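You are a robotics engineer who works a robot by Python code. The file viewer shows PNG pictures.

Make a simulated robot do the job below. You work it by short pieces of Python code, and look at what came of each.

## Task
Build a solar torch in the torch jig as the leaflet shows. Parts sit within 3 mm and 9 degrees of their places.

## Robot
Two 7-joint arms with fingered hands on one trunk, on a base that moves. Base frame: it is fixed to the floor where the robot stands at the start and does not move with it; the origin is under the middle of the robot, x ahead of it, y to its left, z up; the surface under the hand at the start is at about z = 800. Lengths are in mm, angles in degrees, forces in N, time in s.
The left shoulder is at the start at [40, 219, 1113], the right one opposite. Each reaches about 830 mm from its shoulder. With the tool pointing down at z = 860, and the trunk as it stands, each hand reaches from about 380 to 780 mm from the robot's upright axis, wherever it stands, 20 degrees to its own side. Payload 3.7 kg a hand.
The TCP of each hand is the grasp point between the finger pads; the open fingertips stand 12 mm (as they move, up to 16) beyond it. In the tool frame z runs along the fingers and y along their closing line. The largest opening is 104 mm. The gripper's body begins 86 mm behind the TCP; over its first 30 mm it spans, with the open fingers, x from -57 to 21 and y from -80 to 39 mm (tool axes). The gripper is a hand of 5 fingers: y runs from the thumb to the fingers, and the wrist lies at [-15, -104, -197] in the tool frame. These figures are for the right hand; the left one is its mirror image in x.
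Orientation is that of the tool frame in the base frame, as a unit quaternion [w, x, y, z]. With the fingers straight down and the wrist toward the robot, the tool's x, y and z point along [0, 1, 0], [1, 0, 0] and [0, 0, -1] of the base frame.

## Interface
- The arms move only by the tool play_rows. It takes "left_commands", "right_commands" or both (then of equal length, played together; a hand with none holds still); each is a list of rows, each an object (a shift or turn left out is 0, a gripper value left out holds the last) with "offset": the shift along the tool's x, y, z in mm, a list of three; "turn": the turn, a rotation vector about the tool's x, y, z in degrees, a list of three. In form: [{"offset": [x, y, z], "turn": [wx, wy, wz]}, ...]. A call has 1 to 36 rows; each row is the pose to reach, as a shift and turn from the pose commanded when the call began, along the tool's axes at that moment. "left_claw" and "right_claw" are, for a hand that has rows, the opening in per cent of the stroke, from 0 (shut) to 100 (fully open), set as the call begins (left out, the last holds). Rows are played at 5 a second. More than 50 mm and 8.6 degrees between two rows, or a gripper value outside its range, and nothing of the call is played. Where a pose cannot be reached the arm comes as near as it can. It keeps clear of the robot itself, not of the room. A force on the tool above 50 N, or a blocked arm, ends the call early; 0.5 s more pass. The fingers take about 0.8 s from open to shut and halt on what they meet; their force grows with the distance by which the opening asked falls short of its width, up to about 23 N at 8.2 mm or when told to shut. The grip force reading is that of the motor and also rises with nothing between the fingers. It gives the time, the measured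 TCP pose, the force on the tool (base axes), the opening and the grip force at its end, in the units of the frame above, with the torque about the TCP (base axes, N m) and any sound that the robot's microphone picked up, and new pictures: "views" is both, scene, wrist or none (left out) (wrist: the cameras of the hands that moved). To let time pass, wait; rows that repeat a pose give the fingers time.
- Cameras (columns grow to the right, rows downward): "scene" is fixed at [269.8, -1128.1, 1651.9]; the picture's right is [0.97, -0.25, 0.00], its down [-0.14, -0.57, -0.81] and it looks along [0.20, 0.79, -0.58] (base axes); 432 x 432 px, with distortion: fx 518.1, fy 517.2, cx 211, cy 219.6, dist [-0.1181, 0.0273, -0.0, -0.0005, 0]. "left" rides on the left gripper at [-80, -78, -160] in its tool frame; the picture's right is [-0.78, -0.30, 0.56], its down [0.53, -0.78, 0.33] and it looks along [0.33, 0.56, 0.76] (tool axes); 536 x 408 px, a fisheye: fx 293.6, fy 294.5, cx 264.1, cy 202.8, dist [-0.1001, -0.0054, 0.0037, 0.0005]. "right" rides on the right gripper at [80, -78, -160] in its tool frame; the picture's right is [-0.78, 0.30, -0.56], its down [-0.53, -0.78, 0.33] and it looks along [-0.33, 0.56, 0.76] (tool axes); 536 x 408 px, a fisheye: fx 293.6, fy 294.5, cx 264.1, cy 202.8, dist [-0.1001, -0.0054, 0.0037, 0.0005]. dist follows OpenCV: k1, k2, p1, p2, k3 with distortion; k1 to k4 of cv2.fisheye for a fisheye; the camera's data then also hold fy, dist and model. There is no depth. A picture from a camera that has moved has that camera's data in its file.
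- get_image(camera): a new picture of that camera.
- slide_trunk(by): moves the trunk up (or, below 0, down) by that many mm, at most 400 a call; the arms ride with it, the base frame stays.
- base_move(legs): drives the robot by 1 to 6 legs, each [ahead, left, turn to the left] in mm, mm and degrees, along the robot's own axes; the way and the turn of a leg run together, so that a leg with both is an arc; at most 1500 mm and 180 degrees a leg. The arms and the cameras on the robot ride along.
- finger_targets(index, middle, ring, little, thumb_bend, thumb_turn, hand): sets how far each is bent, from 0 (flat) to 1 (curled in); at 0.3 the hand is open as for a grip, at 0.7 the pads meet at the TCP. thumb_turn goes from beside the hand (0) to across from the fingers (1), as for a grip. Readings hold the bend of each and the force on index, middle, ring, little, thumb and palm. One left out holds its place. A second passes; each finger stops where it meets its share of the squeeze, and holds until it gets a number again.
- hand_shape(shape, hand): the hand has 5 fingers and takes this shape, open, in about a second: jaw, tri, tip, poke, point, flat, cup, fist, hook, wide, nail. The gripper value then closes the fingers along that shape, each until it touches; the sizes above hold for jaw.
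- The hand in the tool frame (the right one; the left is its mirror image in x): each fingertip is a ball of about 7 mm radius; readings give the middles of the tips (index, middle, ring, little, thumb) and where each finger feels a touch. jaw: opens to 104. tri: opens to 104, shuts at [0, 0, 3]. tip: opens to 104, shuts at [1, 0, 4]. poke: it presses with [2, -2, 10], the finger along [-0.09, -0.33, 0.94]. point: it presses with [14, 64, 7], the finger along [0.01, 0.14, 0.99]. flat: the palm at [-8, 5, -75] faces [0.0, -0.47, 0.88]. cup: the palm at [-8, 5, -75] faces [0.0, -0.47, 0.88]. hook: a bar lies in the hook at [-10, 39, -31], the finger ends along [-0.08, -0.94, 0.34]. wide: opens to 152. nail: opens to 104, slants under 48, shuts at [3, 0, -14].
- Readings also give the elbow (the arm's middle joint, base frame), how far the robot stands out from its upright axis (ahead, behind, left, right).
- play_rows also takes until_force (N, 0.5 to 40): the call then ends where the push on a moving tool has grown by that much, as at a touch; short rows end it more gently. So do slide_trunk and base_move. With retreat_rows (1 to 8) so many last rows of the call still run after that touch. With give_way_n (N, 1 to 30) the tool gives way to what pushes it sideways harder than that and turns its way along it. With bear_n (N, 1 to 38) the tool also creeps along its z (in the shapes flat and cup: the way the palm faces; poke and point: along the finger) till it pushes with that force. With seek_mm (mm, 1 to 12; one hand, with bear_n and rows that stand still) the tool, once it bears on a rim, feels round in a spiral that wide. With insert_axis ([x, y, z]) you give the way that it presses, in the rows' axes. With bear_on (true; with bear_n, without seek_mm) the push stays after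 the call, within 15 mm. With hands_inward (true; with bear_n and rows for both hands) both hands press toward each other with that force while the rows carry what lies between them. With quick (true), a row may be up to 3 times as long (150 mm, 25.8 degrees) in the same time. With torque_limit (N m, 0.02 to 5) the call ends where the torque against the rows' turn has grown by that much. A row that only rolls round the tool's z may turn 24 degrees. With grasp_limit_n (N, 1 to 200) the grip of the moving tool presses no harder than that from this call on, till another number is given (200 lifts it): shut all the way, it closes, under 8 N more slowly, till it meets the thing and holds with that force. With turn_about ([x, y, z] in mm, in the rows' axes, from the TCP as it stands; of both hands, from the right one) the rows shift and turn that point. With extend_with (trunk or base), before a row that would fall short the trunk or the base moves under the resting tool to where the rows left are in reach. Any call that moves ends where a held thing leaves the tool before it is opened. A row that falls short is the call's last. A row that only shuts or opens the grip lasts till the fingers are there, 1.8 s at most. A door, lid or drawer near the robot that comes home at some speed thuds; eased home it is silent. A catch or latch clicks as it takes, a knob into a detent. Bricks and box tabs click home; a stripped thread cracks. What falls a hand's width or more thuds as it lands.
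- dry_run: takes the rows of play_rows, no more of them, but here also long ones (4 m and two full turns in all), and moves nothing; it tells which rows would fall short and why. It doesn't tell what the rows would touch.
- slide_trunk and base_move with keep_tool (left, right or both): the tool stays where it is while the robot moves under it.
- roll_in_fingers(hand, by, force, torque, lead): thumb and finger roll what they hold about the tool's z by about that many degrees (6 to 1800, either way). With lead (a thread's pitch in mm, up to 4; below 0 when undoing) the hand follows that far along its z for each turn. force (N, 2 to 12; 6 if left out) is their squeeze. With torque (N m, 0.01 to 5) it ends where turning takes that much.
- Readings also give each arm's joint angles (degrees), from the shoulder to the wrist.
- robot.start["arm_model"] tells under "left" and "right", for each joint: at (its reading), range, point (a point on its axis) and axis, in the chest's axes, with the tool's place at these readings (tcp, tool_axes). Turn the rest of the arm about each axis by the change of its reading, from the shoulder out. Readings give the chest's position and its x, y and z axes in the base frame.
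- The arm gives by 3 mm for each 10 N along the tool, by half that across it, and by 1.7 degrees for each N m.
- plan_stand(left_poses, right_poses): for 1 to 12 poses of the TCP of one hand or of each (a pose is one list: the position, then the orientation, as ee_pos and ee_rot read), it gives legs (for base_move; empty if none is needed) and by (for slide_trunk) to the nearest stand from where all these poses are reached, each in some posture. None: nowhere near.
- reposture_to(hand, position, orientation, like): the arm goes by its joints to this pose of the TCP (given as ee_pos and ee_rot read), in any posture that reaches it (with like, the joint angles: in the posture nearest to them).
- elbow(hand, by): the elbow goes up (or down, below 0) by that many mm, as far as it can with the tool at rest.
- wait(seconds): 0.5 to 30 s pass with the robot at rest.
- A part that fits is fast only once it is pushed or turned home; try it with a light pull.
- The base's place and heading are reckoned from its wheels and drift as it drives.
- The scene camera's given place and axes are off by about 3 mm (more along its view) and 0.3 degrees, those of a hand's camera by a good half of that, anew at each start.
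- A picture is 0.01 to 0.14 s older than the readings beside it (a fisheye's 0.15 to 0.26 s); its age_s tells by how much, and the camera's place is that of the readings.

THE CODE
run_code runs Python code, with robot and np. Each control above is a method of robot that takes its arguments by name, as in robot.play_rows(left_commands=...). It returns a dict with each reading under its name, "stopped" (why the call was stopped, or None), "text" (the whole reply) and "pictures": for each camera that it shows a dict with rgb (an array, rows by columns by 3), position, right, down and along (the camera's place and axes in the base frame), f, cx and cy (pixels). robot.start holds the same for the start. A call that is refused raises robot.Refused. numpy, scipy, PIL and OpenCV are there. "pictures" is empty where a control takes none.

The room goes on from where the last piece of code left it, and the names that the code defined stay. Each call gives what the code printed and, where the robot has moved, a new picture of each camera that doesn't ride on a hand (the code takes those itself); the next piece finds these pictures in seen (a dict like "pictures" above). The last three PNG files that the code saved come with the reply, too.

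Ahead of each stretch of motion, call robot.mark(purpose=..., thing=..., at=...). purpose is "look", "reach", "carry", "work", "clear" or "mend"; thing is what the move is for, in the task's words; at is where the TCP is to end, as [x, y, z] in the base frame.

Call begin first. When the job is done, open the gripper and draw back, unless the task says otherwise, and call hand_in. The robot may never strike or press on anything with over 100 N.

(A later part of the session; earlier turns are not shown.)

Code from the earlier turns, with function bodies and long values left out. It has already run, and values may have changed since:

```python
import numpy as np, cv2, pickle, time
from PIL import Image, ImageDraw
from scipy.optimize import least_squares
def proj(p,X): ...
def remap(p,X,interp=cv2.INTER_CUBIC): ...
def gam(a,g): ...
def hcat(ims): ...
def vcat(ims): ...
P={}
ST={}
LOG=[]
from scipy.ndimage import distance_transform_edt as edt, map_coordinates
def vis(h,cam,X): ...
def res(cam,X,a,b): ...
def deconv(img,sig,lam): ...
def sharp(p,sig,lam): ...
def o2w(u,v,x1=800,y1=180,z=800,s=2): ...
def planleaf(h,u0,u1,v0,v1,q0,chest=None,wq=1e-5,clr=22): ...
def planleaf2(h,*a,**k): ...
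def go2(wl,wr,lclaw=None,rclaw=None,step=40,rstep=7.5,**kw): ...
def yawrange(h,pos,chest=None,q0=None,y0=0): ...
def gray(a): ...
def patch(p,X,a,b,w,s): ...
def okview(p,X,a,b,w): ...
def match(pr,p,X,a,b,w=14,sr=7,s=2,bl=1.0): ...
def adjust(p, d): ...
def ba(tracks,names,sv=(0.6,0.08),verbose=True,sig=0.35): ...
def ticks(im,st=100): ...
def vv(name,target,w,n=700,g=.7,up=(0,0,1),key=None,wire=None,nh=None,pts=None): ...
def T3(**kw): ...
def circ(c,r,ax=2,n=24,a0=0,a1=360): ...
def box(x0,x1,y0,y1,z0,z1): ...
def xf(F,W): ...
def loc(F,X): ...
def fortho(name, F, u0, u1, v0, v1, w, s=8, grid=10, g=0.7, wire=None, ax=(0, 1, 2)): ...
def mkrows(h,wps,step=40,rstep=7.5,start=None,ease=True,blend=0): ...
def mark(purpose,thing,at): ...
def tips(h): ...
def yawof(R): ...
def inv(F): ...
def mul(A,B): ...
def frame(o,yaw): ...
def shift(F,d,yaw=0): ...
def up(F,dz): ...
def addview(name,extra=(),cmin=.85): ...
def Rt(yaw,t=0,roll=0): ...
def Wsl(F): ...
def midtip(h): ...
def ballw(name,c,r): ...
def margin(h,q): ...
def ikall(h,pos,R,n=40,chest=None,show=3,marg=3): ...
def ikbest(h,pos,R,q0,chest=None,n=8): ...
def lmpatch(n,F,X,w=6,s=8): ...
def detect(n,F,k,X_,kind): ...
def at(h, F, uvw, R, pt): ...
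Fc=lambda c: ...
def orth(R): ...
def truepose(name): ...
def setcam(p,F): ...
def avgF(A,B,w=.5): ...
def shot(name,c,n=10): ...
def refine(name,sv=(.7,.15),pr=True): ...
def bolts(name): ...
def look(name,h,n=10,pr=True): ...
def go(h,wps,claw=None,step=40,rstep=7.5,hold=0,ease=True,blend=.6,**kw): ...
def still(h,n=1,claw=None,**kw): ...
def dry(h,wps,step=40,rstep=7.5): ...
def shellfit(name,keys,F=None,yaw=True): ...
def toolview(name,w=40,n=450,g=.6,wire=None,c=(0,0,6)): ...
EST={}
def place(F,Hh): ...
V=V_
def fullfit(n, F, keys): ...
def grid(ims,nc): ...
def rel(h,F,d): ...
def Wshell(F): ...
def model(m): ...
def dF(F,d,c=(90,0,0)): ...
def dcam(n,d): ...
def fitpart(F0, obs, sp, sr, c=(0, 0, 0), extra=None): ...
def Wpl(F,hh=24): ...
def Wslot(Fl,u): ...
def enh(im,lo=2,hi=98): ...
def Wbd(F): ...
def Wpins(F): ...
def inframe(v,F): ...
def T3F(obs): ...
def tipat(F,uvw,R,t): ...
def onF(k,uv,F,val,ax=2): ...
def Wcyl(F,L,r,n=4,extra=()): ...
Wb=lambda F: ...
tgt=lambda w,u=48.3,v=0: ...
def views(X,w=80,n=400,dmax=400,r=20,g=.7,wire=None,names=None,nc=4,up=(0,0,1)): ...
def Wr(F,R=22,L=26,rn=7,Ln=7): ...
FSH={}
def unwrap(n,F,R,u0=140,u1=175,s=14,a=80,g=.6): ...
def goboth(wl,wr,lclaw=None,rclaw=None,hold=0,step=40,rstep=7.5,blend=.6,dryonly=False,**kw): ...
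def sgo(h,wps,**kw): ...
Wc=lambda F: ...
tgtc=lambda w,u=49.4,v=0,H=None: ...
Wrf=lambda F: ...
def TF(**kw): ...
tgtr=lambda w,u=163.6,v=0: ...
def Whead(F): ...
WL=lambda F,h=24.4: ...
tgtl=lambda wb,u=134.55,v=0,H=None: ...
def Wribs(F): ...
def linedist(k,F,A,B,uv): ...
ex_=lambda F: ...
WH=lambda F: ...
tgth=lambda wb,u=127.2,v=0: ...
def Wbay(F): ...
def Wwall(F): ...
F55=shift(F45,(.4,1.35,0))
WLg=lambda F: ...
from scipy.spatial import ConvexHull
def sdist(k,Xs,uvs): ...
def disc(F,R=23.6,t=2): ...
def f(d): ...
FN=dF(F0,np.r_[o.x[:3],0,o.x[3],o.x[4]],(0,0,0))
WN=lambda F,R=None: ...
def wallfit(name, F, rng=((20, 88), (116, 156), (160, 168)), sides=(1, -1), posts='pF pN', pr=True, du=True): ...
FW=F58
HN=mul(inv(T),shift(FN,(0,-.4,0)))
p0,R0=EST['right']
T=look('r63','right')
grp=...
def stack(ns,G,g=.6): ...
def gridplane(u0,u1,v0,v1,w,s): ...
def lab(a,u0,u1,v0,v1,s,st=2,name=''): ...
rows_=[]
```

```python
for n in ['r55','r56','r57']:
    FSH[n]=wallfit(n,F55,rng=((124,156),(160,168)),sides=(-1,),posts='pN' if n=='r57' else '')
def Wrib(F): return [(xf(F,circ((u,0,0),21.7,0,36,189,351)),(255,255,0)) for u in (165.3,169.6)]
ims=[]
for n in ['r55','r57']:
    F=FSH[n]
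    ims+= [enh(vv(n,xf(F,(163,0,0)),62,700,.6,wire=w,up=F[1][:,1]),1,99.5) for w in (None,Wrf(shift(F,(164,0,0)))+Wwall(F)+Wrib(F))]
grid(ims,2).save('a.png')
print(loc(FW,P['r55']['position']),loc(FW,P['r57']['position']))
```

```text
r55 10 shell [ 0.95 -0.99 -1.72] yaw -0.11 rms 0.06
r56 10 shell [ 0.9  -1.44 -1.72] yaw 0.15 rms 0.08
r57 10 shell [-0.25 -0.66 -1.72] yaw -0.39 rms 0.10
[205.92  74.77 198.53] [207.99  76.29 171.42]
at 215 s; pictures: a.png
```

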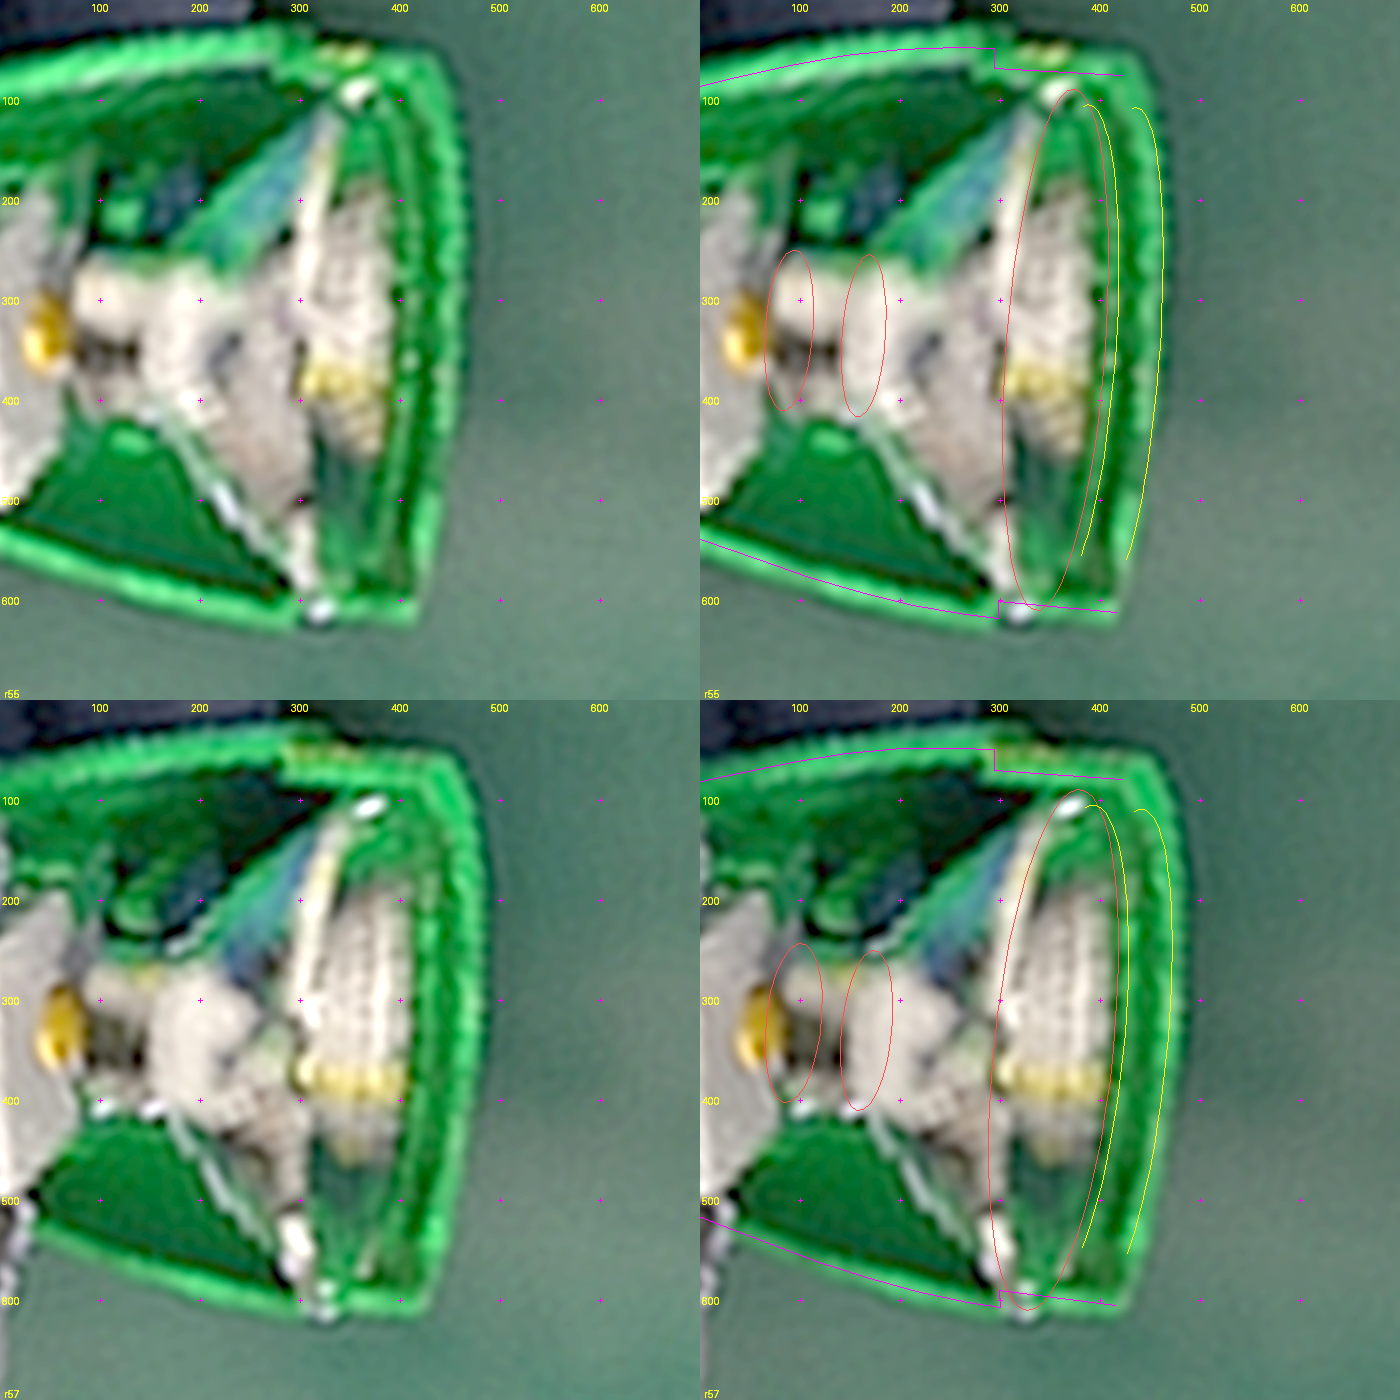

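```python
hcat([enh(vv('r63',xf(FN,(-5,0,10)),70,750,.8),1,99.5),enh(vv('s15',xf(FN,(-5,0,10)),80,650,.8),1,99.5)]).save('a.png')
```

```text
at 215 s; pictures: a.png
```

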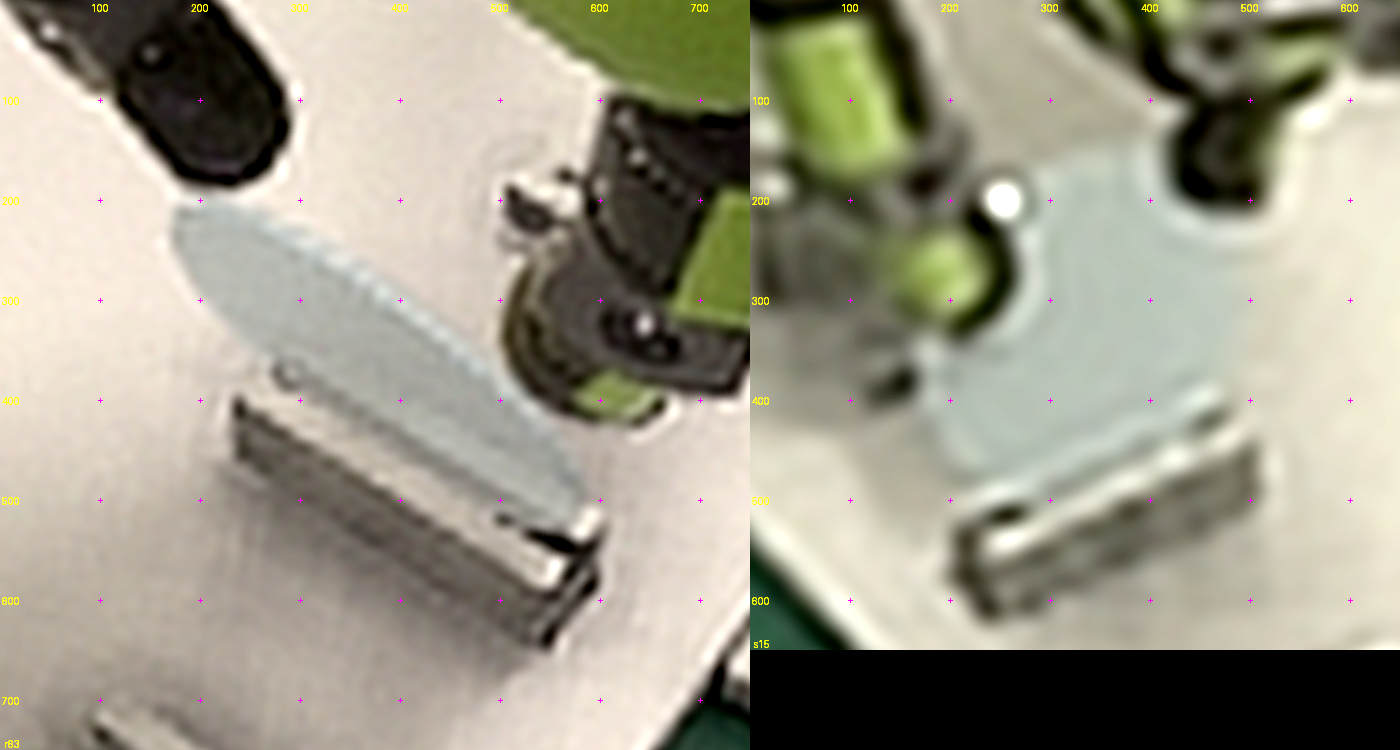

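```python
def fitdisc(F0,obs,sp,sr,c=(0,0,0),extra=None,sig={}):
    def f(d):
        F=dF(F0,np.r_[d[:3],0,d[3],d[4]],c); X=disc(F,23.6,2.1)
        return np.r_[np.concatenate([sdist(k,X,u)/sig.get(k,.25) for k,u in obs.items()]),d[:3]/sp,d[3:]/sr,[] if extra is None else extra(F)]
    o=least_squares(f,np.zeros(5)); print(o.x,np.round(o.fun,1)); return dF(F0,np.r_[o.x[:3],0,o.x[3],o.x[4]],c)
Fg=dF(FN,np.array([-6,0,9,0,-14,0.]),(0,0,0))
slotc=loc(FN,np.zeros(3))*0
Fslot=frame(FN[0]+FN[1][:,2]*-14,-79.7)
def ex2(F):
    n=F[1][:,0]; return [((xf(Fslot,(0,0,2))-F[0])@n)/.6]
FN2=fitdisc(Fg,{'r63':[(170,232),(180,208),(215,203),(290,228),(380,285),(470,358),(540,430),(585,490),(575,520),(200,298),(250,352)],
 's15':[(320,165),(390,142),(500,260),(485,340),(180,400),(215,470)]},np.array([8,5,8.]),np.array([10,5.]),extra=ex2,sig={'s15':1.2})
print(FN2,xf(FN2,(0,0,23.6)))
hcat([vv('r63',xf(FN,(-5,0,10)),70,750,.8,wire=WN(FN2)),vv('s15',xf(FN,(-5,0,10)),80,650,.8,wire=WN(FN2))]).save('a.png')
print(loc(FN2,xf(EST['right'],np.array(ST['right_fingertips'])[[0,4]])))
```

```text
[ 1.49  0.94 -1.02  1.33 -0.76] [-1.4  0.6 -0.8  0.6  0.1 -0.4 -0.9  1.2 -0.7  0.2  0.2 -0.6  1.2  0.3 -1.  -1.3 -1.2  0.2  0.2 -0.1  0.1 -0.2 -0.2]
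(array([ 621.05, -323.62,  838.76]), array([[ 0.16,  0.99, -0.05],
       [-0.95,  0.17,  0.27],
       [ 0.27,  0.  ,  0.96]])) [ 619.91 -317.35  861.48]
[[  7.64  17.25  20.29]
 [  8.27 -19.25  20.94]]
at 215 s; pictures: a.png
```

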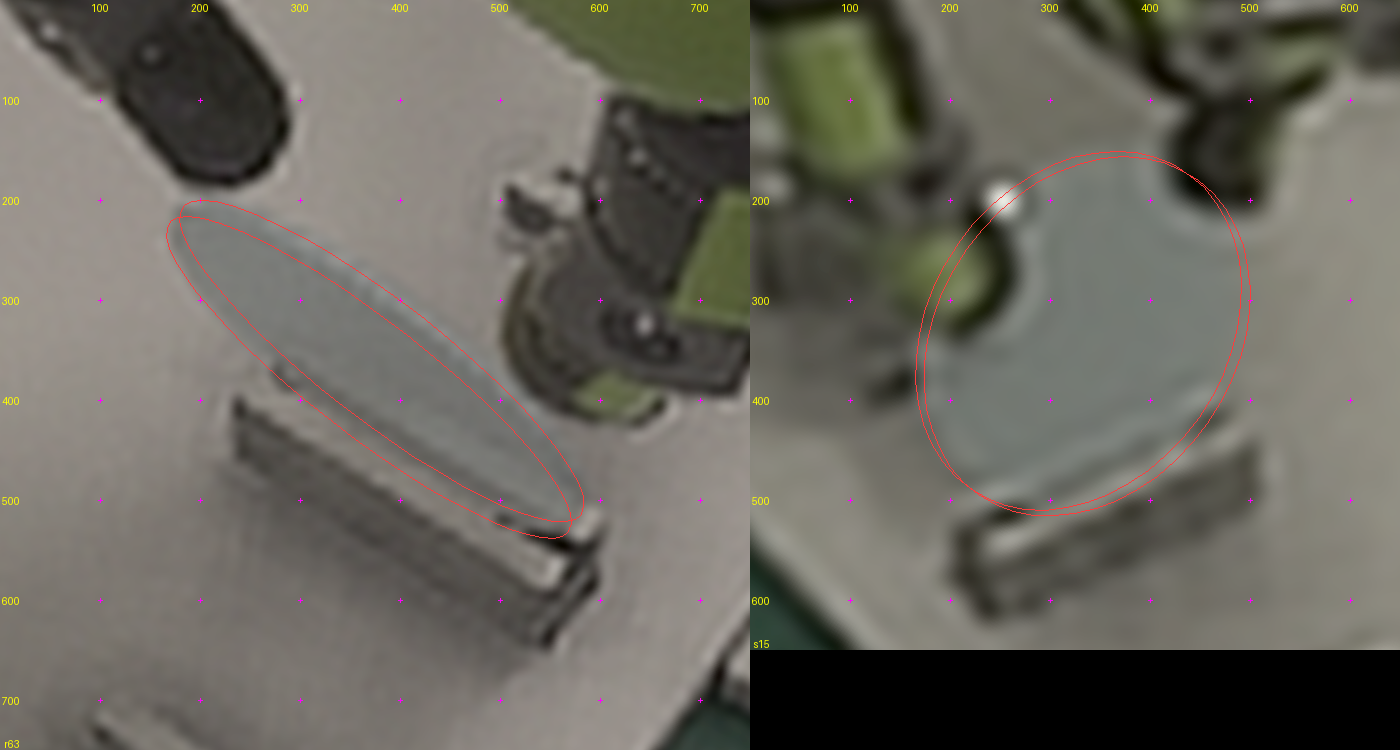

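```python
RN2=Rt(-85,24,0)
PL=np.array([0.9,-0.3,3.5])
pN=xf(FN2,(0,0,21.2))-RN2@PL
upv=FN2[1][:,2]
p0,R0=EST['right']
wps=[(p0+[0,-3,8],R0,8),(p0+[0,0,26],Rt(2,0,-7),18),(pN+upv*24,Rt(-75,21)),(pN+upv*10,RN2,12)]
mark('mend','lens',pN)
sgo('right',wps,claw=16,hold=1,blend=.3)
T=look('r64','right')
tp=xf(T,np.array(ST['right_fingertips'])[[0,4]]); print(loc(FN2,tp))
enh(vv('r64',xf(FN2,(0,0,10)),75,900,.8,wire=WN(FN2)+[ballw('r64',c,7) for c in tp]),1,99.5).save('a.png')
```

```text
16 rows: every row is in reach
right fingertips at the last pose, as now bent (base frame): [[620.0, -331.0, 875.0], [608.0, -291.0, 912.0], [591.0, -286.0, 919.0], [580.0, -282.0, 924.0], [618.0, -298.0, 861.0]]
[218.8] stop=None pos=[618.6, -312.0, 871.3] F=[-0.2, 0.1, -2.0] T=[-0.03, 0.0, 0.03] gap=17.5 gf=0.1 ff=[0.1, 0.0, 0.0, 0.0, 0.1, 0.0]
    right joints allow a turn about the tool's z of: [20.0, -110.0]
r64 12 before 0.60 after 0.21 [-0.02  0.69  0.29 -0.07  0.   -0.03]
  true [ 618.37 -313.57  871.73] bias [-0.23 -1.57  0.43] yaw -85.1 bolts 0
[[ 14.73  -1.62  33.  ]
 [-15.96   0.08  28.94]]
at 219 s; pictures: scene, a.png
```

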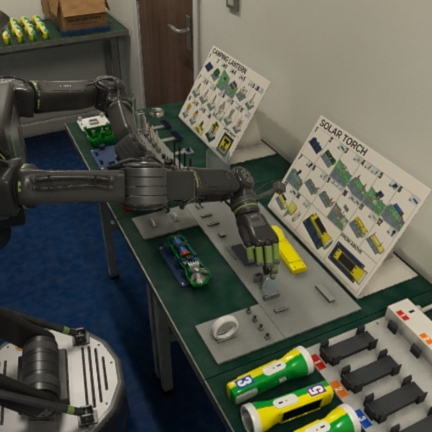

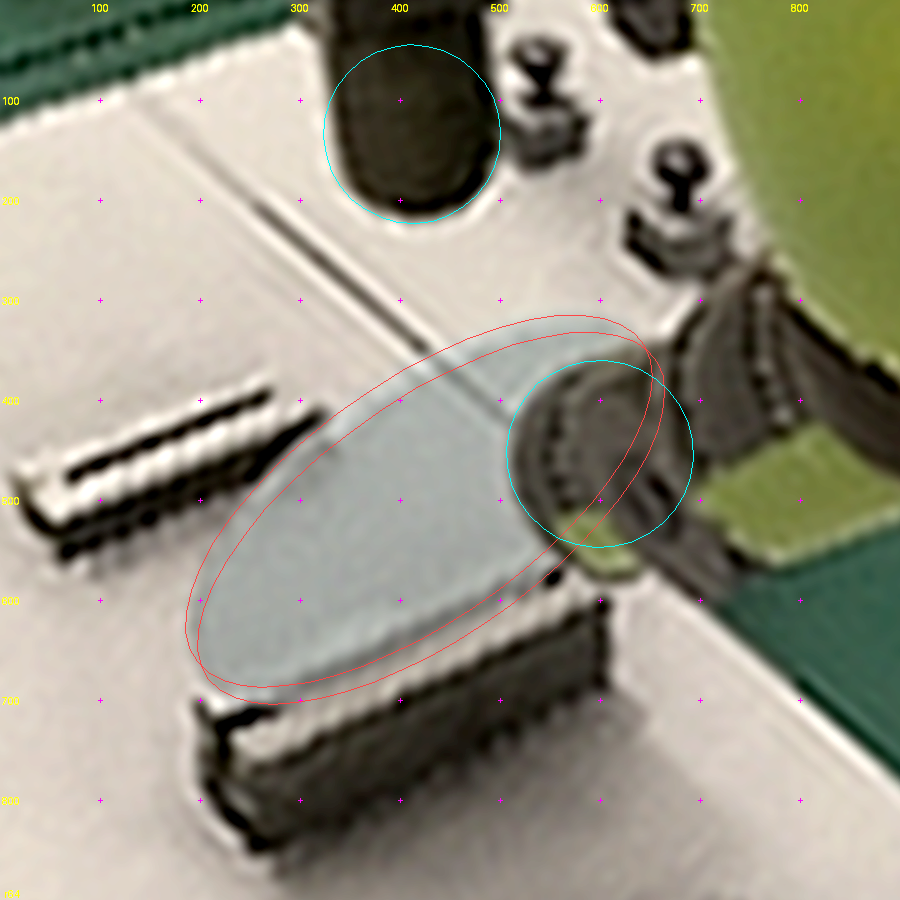

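```python
pN=xf(FN2,(-0.9,0,21.2))-RN2@PL
go('right',[(pN,RN2,5)],until_force=3,hold=1)
T=look('r65','right')
tp=xf(T,np.array(ST['right_fingertips'])[[0,4]]); print(loc(FN2,tp),loc(FN2,tp).mean(0),loc(FN2,xf(T,PL)))
enh(vv('r65',xf(FN2,(0,0,10)),75,900,.8,wire=WN(FN2)+[ballw('r65',c,7) for c in tp]),1,99.5).save('a.png')
```

```text
[219.9] stop=None pos=[619.5, -313.4, 862.5] F=[-1.0, 0.2, 0.0] T=[0.0, 0.0, -0.03] gap=17.5 gf=0.1 ff=[0.0, 0.0, 0.1, 0.1, 0.0, 0.0]
    right joints allow a turn about the tool's z of: [20.0, -110.0]
r65 11 before 1.38 after 0.21 [ 0.02  1.06  0.16 -0.05  0.05  0.05]
  true [ 619.1  -315.84  862.71] bias [-0.4  -2.44  0.21] yaw -85.2 bolts 0
[[ 14.56  -1.33  23.67]
 [-16.13   0.42  19.62]] [-0.79 -0.46 21.64] [-0.94  0.26 21.7 ]
at 220 s; pictures: scene, a.png
```

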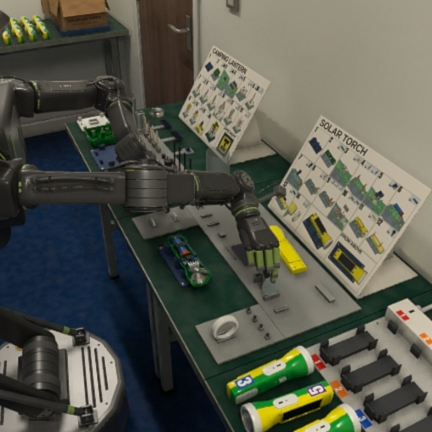

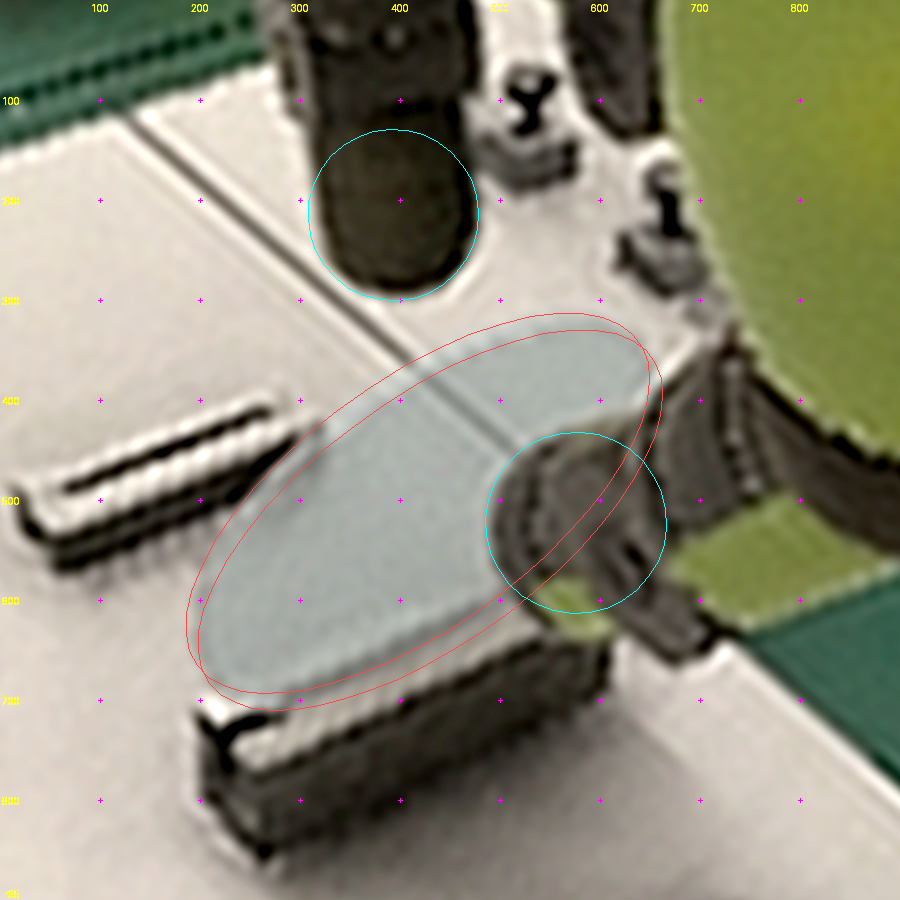

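```python
p0,R0=EST['right']
go('right',[(p0-upv*.7,R0,1)],ease=False)
r=still('right',2,claw=0,grasp_limit_n=6)
T=look('r66','right')
tp=xf(T,np.array(ST['right_fingertips'])[[0,4]]); print(loc(FN2,tp),loc(FN2,xf(T,PL)))
enh(vv('r66',xf(FN2,(0,0,10)),75,900,.8,wire=WN(FN2)),1,99.5).save('a.png')
```

```text
[220.3] stop=None pos=[619.8, -313.4, 862.2] F=[0.0, -0.2, 0.0] T=[-0.01, 0.01, 0.01] gap=17.5 gf=0.1 ff=[0.0, 0.0, 0.0, 0.0, 0.0, 0.1]
    right joints allow a turn about the tool's z of: [20.0, -110.0]
[221.8] stop=None pos=[619.7, -313.2, 862.0] F=[1.2, -0.2, -0.5] T=[-0.01, -0.03, 0.01] gap=0.9 gf=5.5 ff=[5.1, 0.0, 0.1, 0.0, 5.2, 0.0]
    right joints allow a turn about the tool's z of: [20.0, -110.0]
   tips [1.0, 6.2, 3.4] [0.3, -6.3, 2.1] touch [[1.2, 1.3, 2.8], None, None, None, [1.0, -0.8, 2.9]] meanF [-0.01, -0.12, 0.06]
r66 11 before 0.93 after 0.23 [ 0.02  1.07  0.44 -0.04  0.01 -0.03]
  true [ 619.35 -315.82  862.08] bias [-0.35 -2.62  0.08] yaw -85.2 bolts 0
[[ 5.32  0.12 22.16]
 [-7.25  0.4  21.58]] [-1.08  0.5  21.09]
at 222 s; pictures: scene, a.png
```

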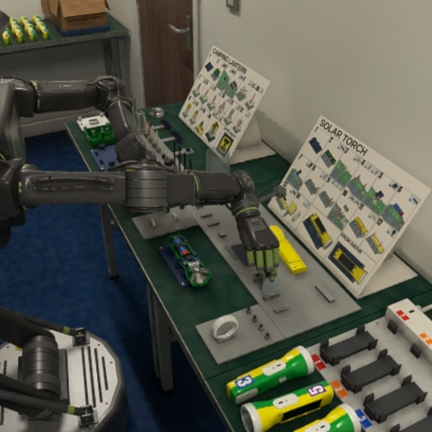

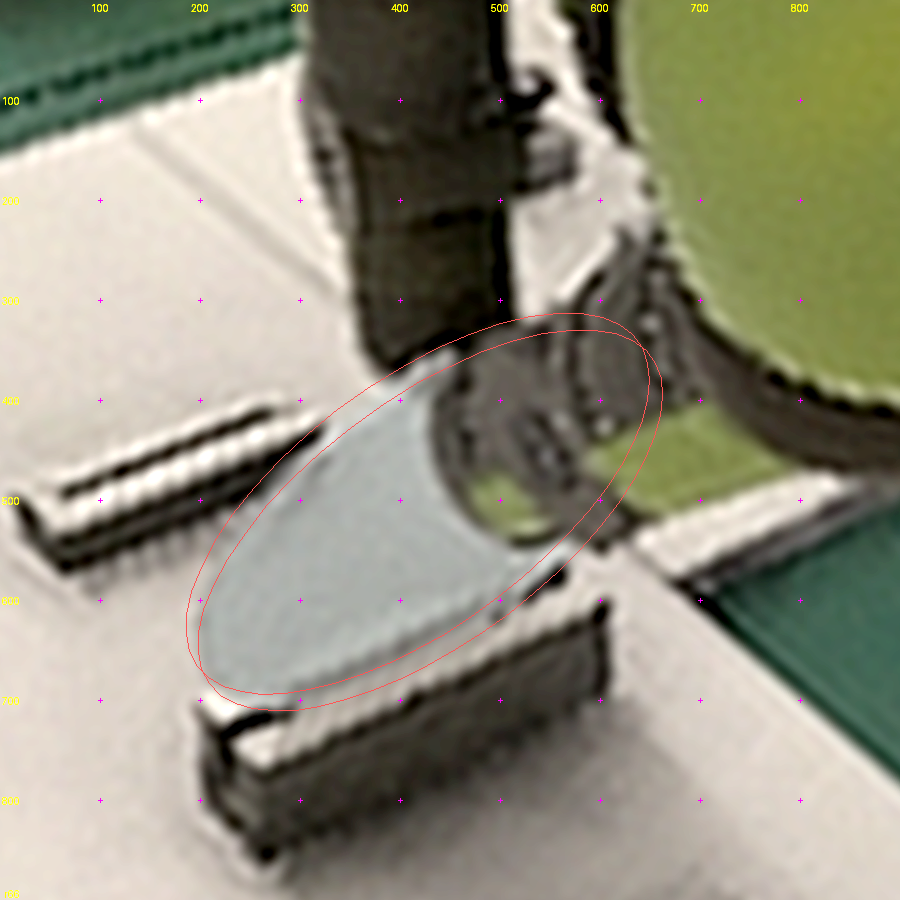

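```python
HN=mul(inv(T),dF(FN2,np.array([0,0,0,0,-1.2,0.]),(0,0,-21)))
p0,R0=EST['right']
mark('carry','lens',xf(FW,(167,0,30)))
go('right',[(p0+upv*4,R0,4),(p0+upv*18,R0,9)],hold=1)
T=look('r67','right'); shot('s16','scene')
Fh=mul(T,HN)
hcat([enh(vv('r67',xf(Fh,(0,0,2)),62,800,.8,wire=WN(Fh)),1,99.5),vv('s16',xf(Fh,(0,0,2)),90,600,.8,wire=WN(Fh))]).save('a.png')
```

```text
[223.0] stop=None pos=[618.5, -311.7, 877.9] F=[-0.3, 0.3, 0.1] T=[-0.04, -0.01, 0.03] gap=0.9 gf=5.8 ff=[5.2, 0.0, 0.0, 0.0, 5.1, 0.1]
    right joints allow a turn about the tool's z of: [20.0, -110.0]
r67 12 before 1.17 after 0.17 [-0.    0.96 -0.15 -0.06  0.01 -0.  ]
  true [ 618.23 -312.18  879.12] bias [-0.27 -0.48  1.22] yaw -85.2 bolts 0
at 223 s; pictures: scene, a.png
```

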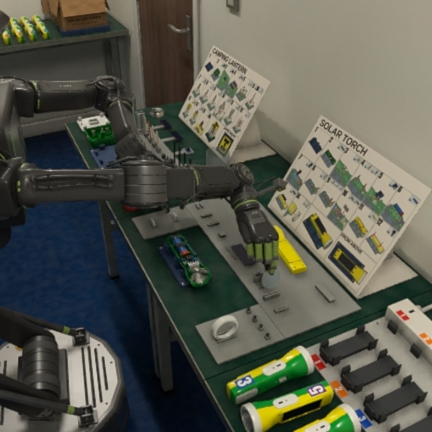

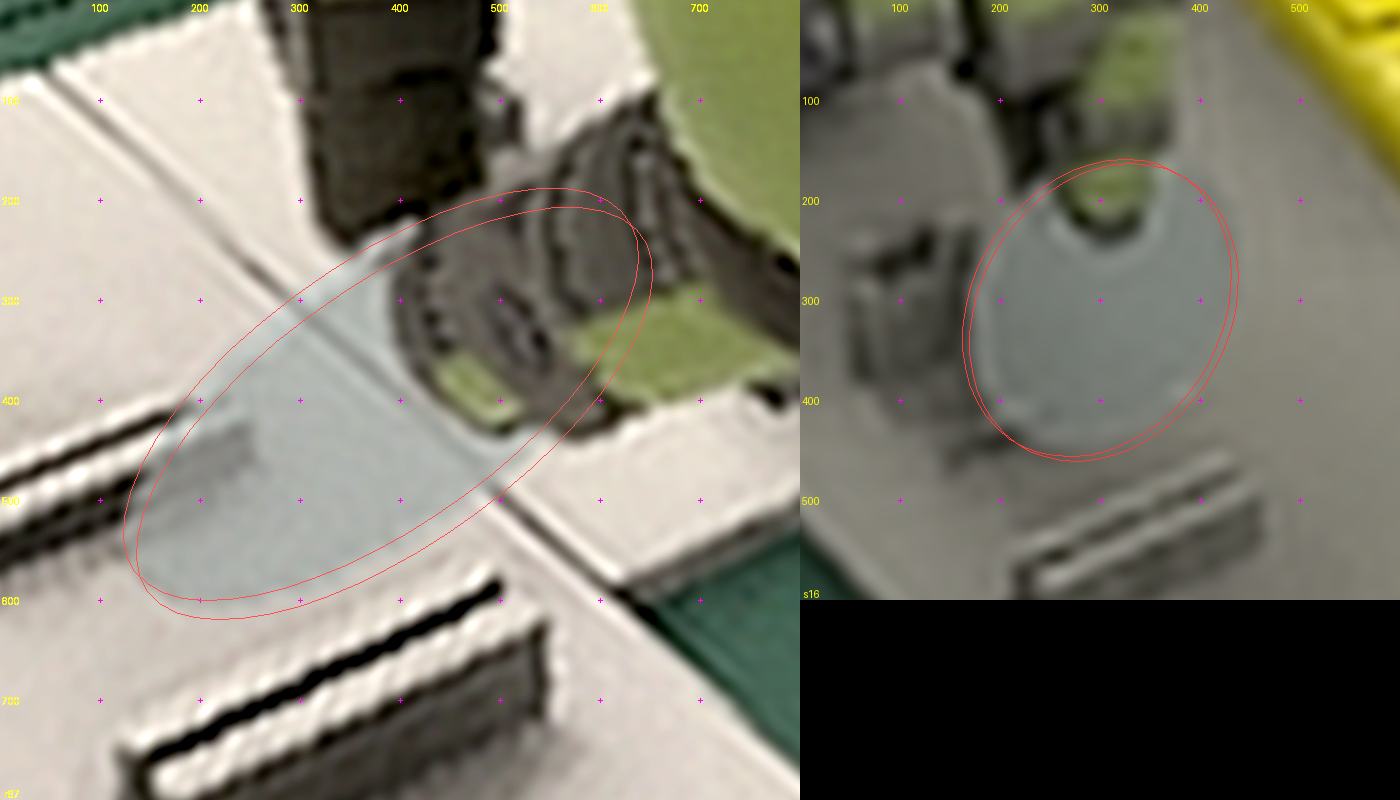

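```python
def autoedge(key,X,chan,skip=None,sr=14,step=6,sign=None):
    # edge points near the silhouette of the points X in the view V[key]
    Q=proj(V[key],X); Hh=Q[ConvexHull(Q).vertices]; Hh=np.r_[Hh,Hh[:1]]
    s=np.r_[0,np.cumsum(np.linalg.norm(np.diff(Hh,axis=0),axis=1))]; t=np.arange(0,s[-1],step*3)
    at_=lambda t:np.c_[np.interp(t%s[-1],s,Hh[:,0]),np.interp(t%s[-1],s,Hh[:,1])]
    p=at_(t); d=at_(t+6)-at_(t-6); d/=np.linalg.norm(d,axis=1)[:,None]; n=np.c_[d[:,1],-d[:,0]]
    if ((p-p.mean(0))*n).sum()<0: n=-n
    I=cv2.GaussianBlur(chan(V[key]['rgb'].astype(float)),(0,0),2.5); out=[]
    r=np.arange(-sr,sr+1.)
    for a,b,c in zip(p,n,d):
        if skip and skip(a): continue
        pr=np.mean([map_coordinates(I,(a[None]+r[:,None]*b+k*c).T[::-1],order=1,mode='nearest') for k in(-6,-3,0,3,6)],0)
        g=np.gradient(pr); g=np.abs(g) if sign is None else g*sign; k=g.argmax()
        if 0<k<len(r)-1:
            w=np.clip(g-g[k]*.5,0,None)*(abs(r-r[k])<8); out.append(a+b*(w*r).sum()/w.sum())
    return np.array(out)
def showpts(im,pts,col=(0,255,255)):
    dr=ImageDraw.Draw(im)
    for u,v in pts: dr.ellipse([u-2,v-2,u+2,v+2],fill=col)
    return im
vv('r67',xf(Fh,(0,0,2)),62,800,.8)
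E=autoedge('r67',disc(Fh,23.6,2.1),lambda a:a[...,0],skip=lambda a:(a[0]>320 and a[1]<470) or (a[0]<200 and 390<a[1]<560) or (abs(a[0]-290)<25 and a[1]<330) or (abs(a[0]-495)<22),sr=20,sign=1)
Fit=fitdisc(Fh,{'r67':E},np.array([.3,.5,.5]),np.array([4,4.]),c=(0,0,21.1))
HN=mul(inv(T),Fit); print('pinch in lens frame',loc(HN,PL))
showpts(enh(vv('r67',xf(Fh,(0,0,2)),62,800,.8,wire=WN(Fit)),1,99.5),E).save('a.png')
tgtn=lambda h,u=166.85,v=0:place(shift(FW,(u,v,h)),HN)
pH,RH=tgtn(36,170); print(pH,yawof(RH),RH)
```

```text
[-0.15 -0.02 -0.25 -2.08 -0.65] [ 0.6  0.8 -0.4 -1.7 -0.4 -0.  -0.6  0.7  1.2  0.7 -0.6 -0.  -0.7  0.1 -0.3  0.3 -0.1 -1.  -0.1  1.1 -0.5 -0.  -0.5 -0.5 -0.2]
pinch in lens frame [-0.04  0.52 21.35]
[ 470.51 -260.31  903.47] -83.38735957645291 [[ 0.99  0.11 -0.02]
 [ 0.11 -0.99 -0.1 ]
 [-0.03  0.09 -1.  ]]
at 223 s; pictures: a.png
```

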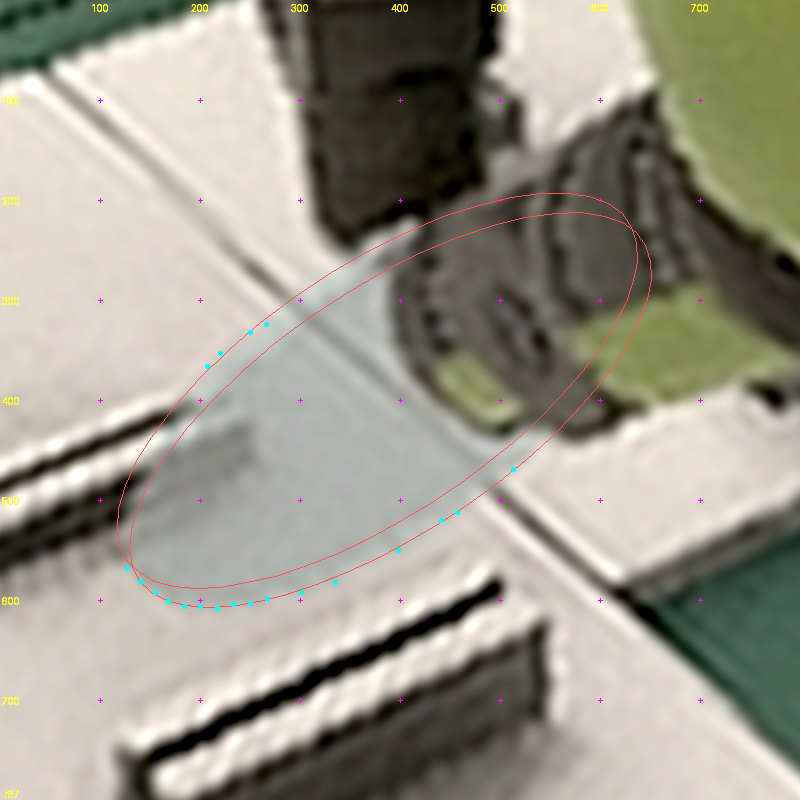

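```python
p0,R0=EST['right']
wps=[(p0+[-30,5,24],avgF((p0,R0),(p0,RH),.5)[1]),tgtn(40,186,30),(*tgtn(34,174,0),22),(*tgtn(20,170.5,0),12)]
sgo('right',wps,hold=1,blend=.4)
T=look('r68','right'); shot('s17','scene')
F68=shellfit('r68','pF pN',FW,yaw=False); F68=wallfit('r68',F68,rng=((60,88),(116,156),(160,168)))
Fh=mul(T,HN); print(loc(F68,Fh[0]))
vv('r68',xf(F68,(155,0,10)),105,1100,.7,wire=WN(Fh)+Wwall(F68)+Wshell(F68)[:2]+Wrib(F68)).save('a.png')
```

```text
8 rows: every row is in reach
right fingertips at the last pose, as now bent (base frame): [[473.0, -266.0, 884.0], [463.0, -253.0, 945.0], [447.0, -252.0, 952.0], [435.0, -252.0, 958.0], [470.0, -254.0, 885.0]]
[225.3] stop=None pos=[471.0, -260.1, 888.4] F=[0.2, 0.1, -0.4] T=[0.03, -0.01, -0.01] gap=0.9 gf=6.4 ff=[5.1, 0.0, 0.1, 0.0, 5.3, 0.1]
    right joints allow a turn about the tool's z of: [230.0, -120.0]
r68 6 before 1.72 after 0.48 [-1.03  0.82 -0.44 -0.   -0.06 -0.09]
  true [ 469.16 -261.18  888.49] bias [-1.84 -1.08  0.09] yaw -83.3 bolts 1
r68 shell at [-0.54 -1.87 -1.72] yaw -0.06 {'pF': [-0.1, 0.1], 'pN': [0.0, -0.1]}
r68 30 shell [-0.45 -2.23 -1.72] yaw 0.15 rms 0.09
[170.71  -0.17  21.02]
at 225 s; pictures: scene, a.png
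```

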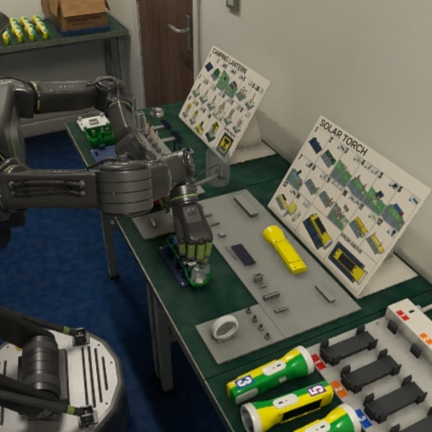

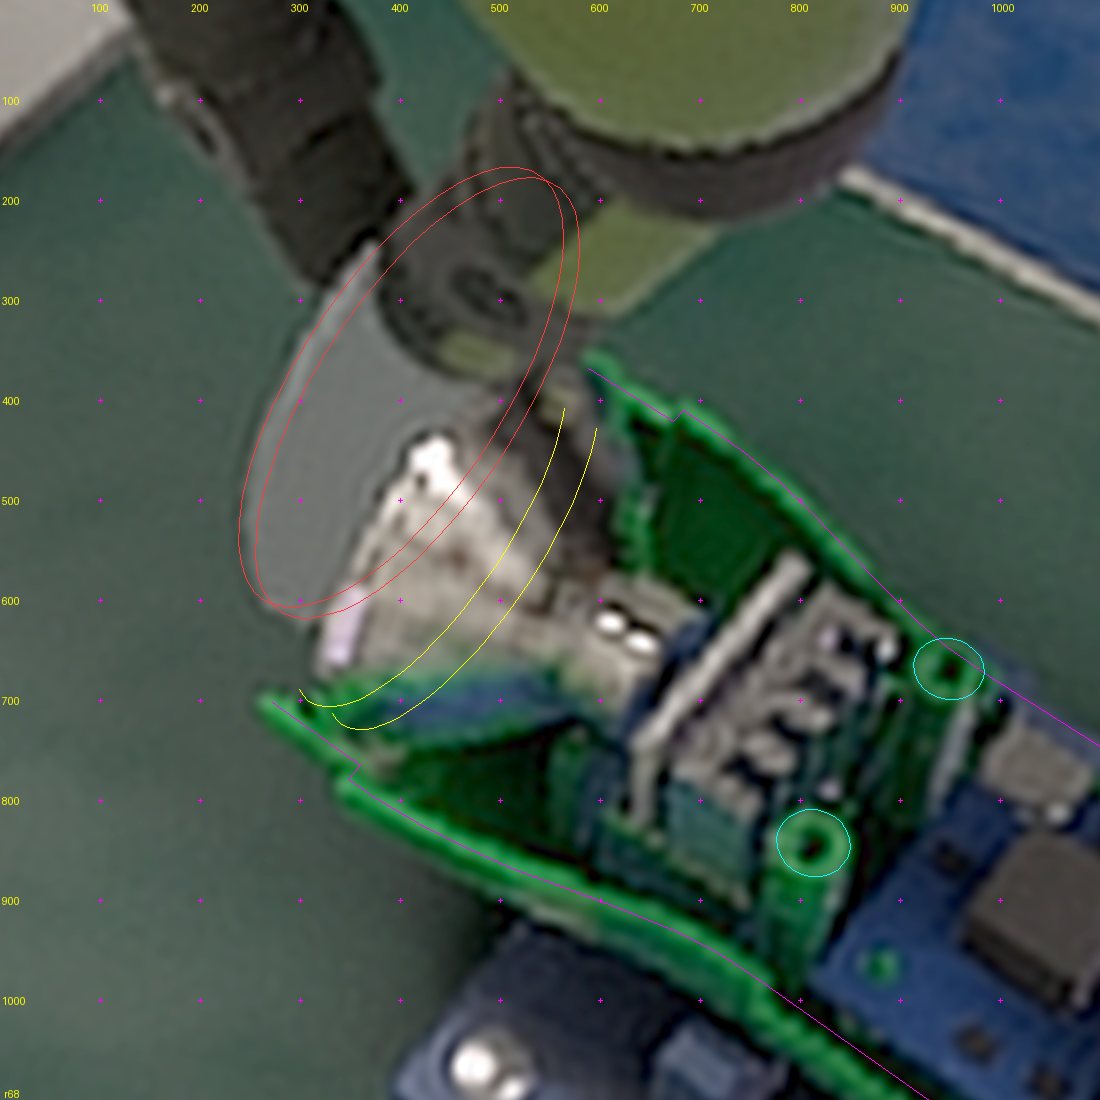

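```python
FW=F68
go('right',[(*tgtn(14,168.2),4),(*tgtn(8.6,166.9),2.5)],hold=1,ease=False,blend=.3,until_force=2)
T=look('r69','right',n=16)
F69=shellfit('r69','pF pN',FW,yaw=False); F69=wallfit('r69',F69,rng=((60,88),(116,156),(160,168)))
Fh=mul(T,HN); print(loc(F69,Fh[0]),loc(F69,xf(Fh,np.array([(0,21,-10.),(0,-21,-10.),(0,0,-23.6)]))))
a=vv('r69',xf(F69,(160,0,8)),80,1000,.7,wire=WN(Fh)+Wwall(F69)+Wshell(F69)[:2]+Wrib(F69))
a.save('a.png')
hcat([enh(vv('r69',xf(F69,(166,20,3)),28,600,.6,wire=w),1,99.5) for w in (None,WN(Fh)+Wwall(F69)+Wrib(F69))]).save('b.png')
```

```text
[226.9] stop=None pos=[470.4, -255.4, 873.6] F=[-0.2, -0.3, 0.1] T=[0.0, -0.03, 0.0] gap=0.9 gf=5.7 ff=[5.2, 0.1, 0.0, 0.0, 5.3, 0.0]
    right joints allow a turn about the tool's z of: [220.0, -120.0]
r69 4 before 1.23 after 0.32 [ 0.01  0.69 -1.08 -0.05  0.07 -0.22]
  true [ 469.27 -256.5   876.08] bias [-1.13 -1.1   2.48] yaw -82.9 bolts 1
r69 shell at [-0.71 -1.85 -1.72] yaw 0.15 {'pF': [0.0, 0.1], 'pN': [0.0, -0.1]}
r69 28 shell [-0.67 -2.01 -1.72] yaw 0.15 rms 0.15
[166.37   0.71   8.62] [[166.24  21.75  -1.31]
 [166.47 -20.25  -1.46]
 [166.34   0.8  -14.98]]
at 228 s; pictures: scene, a.png, b.png
```

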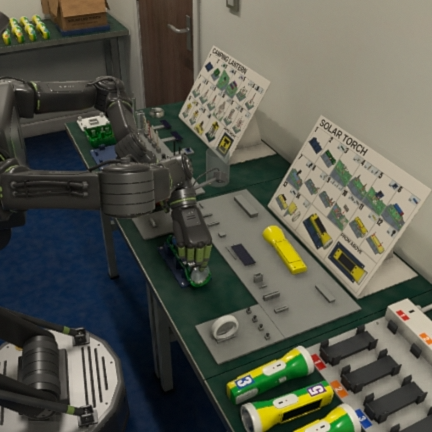

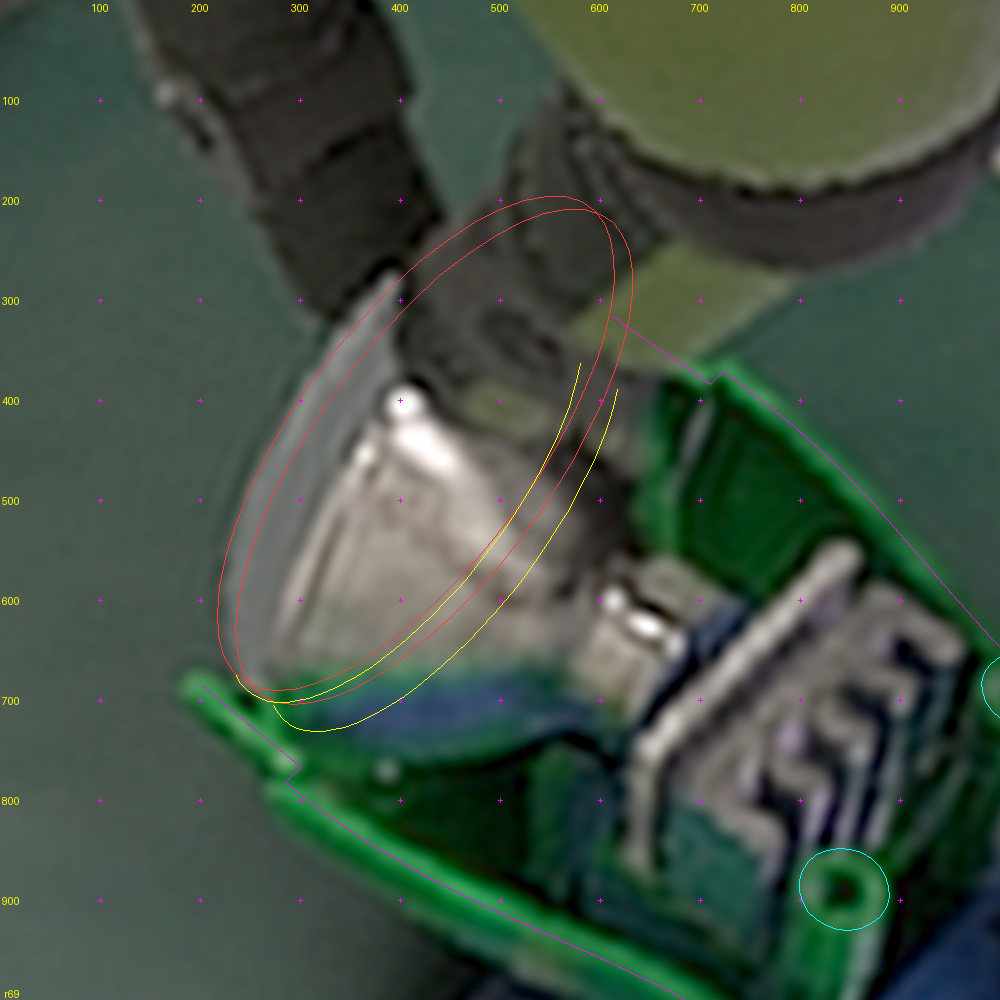

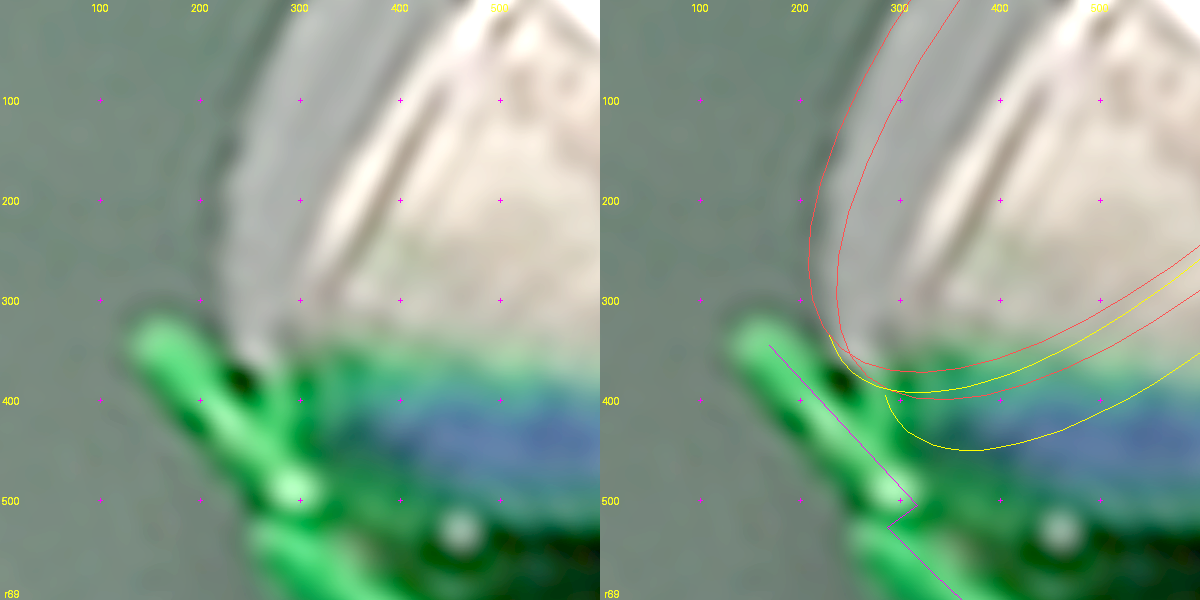

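```python
go('right',[rel('right',FW,(.25,0,-1.3))],hold=1,ease=False,until_force=1.5)
print(ST['right_touch'])
T=look('r70','right',n=16)
F70=shellfit('r70','pF pN',F69,yaw=False)
Fh=mul(T,HN); print(loc(F70,Fh[0]))
hcat([enh(vv('r70',xf(F70,(166,20,3)),28,600,.6,wire=w),1,99.5) for w in (None,WN(Fh)+Wwall(F70)+Wrib(F70))]).save('b.png')
```

```text
[231.2] stop=None pos=[470.3, -255.1, 874.9] F=[-0.2, -1.0, 0.1] T=[-0.04, -0.01, 0.0] gap=0.9 gf=6.0 ff=[5.3, 0.0, 0.0, 0.1, 5.3, 0.0]
    right joints allow a turn about the tool's z of: [220.0, -120.0]
[[1.2, 1.6, 2.5], None, None, None, [0.9, -1.0, 2.4]]
r70 2 before 0.65 after 0.27 [-0.04  0.38 -0.31 -0.04  0.01 -0.01]
  true [ 469.62 -256.41  874.96] bias [-0.68 -1.31  0.06] yaw -83.0 bolts 0
r70 shell at [-0.92 -1.26 -1.72] yaw 0.15 {'pF': [0.0, 0.1], 'pN': [0.0, -0.1]}
[166.58   0.35   7.49]
at 232 s; pictures: scene, b.png
```

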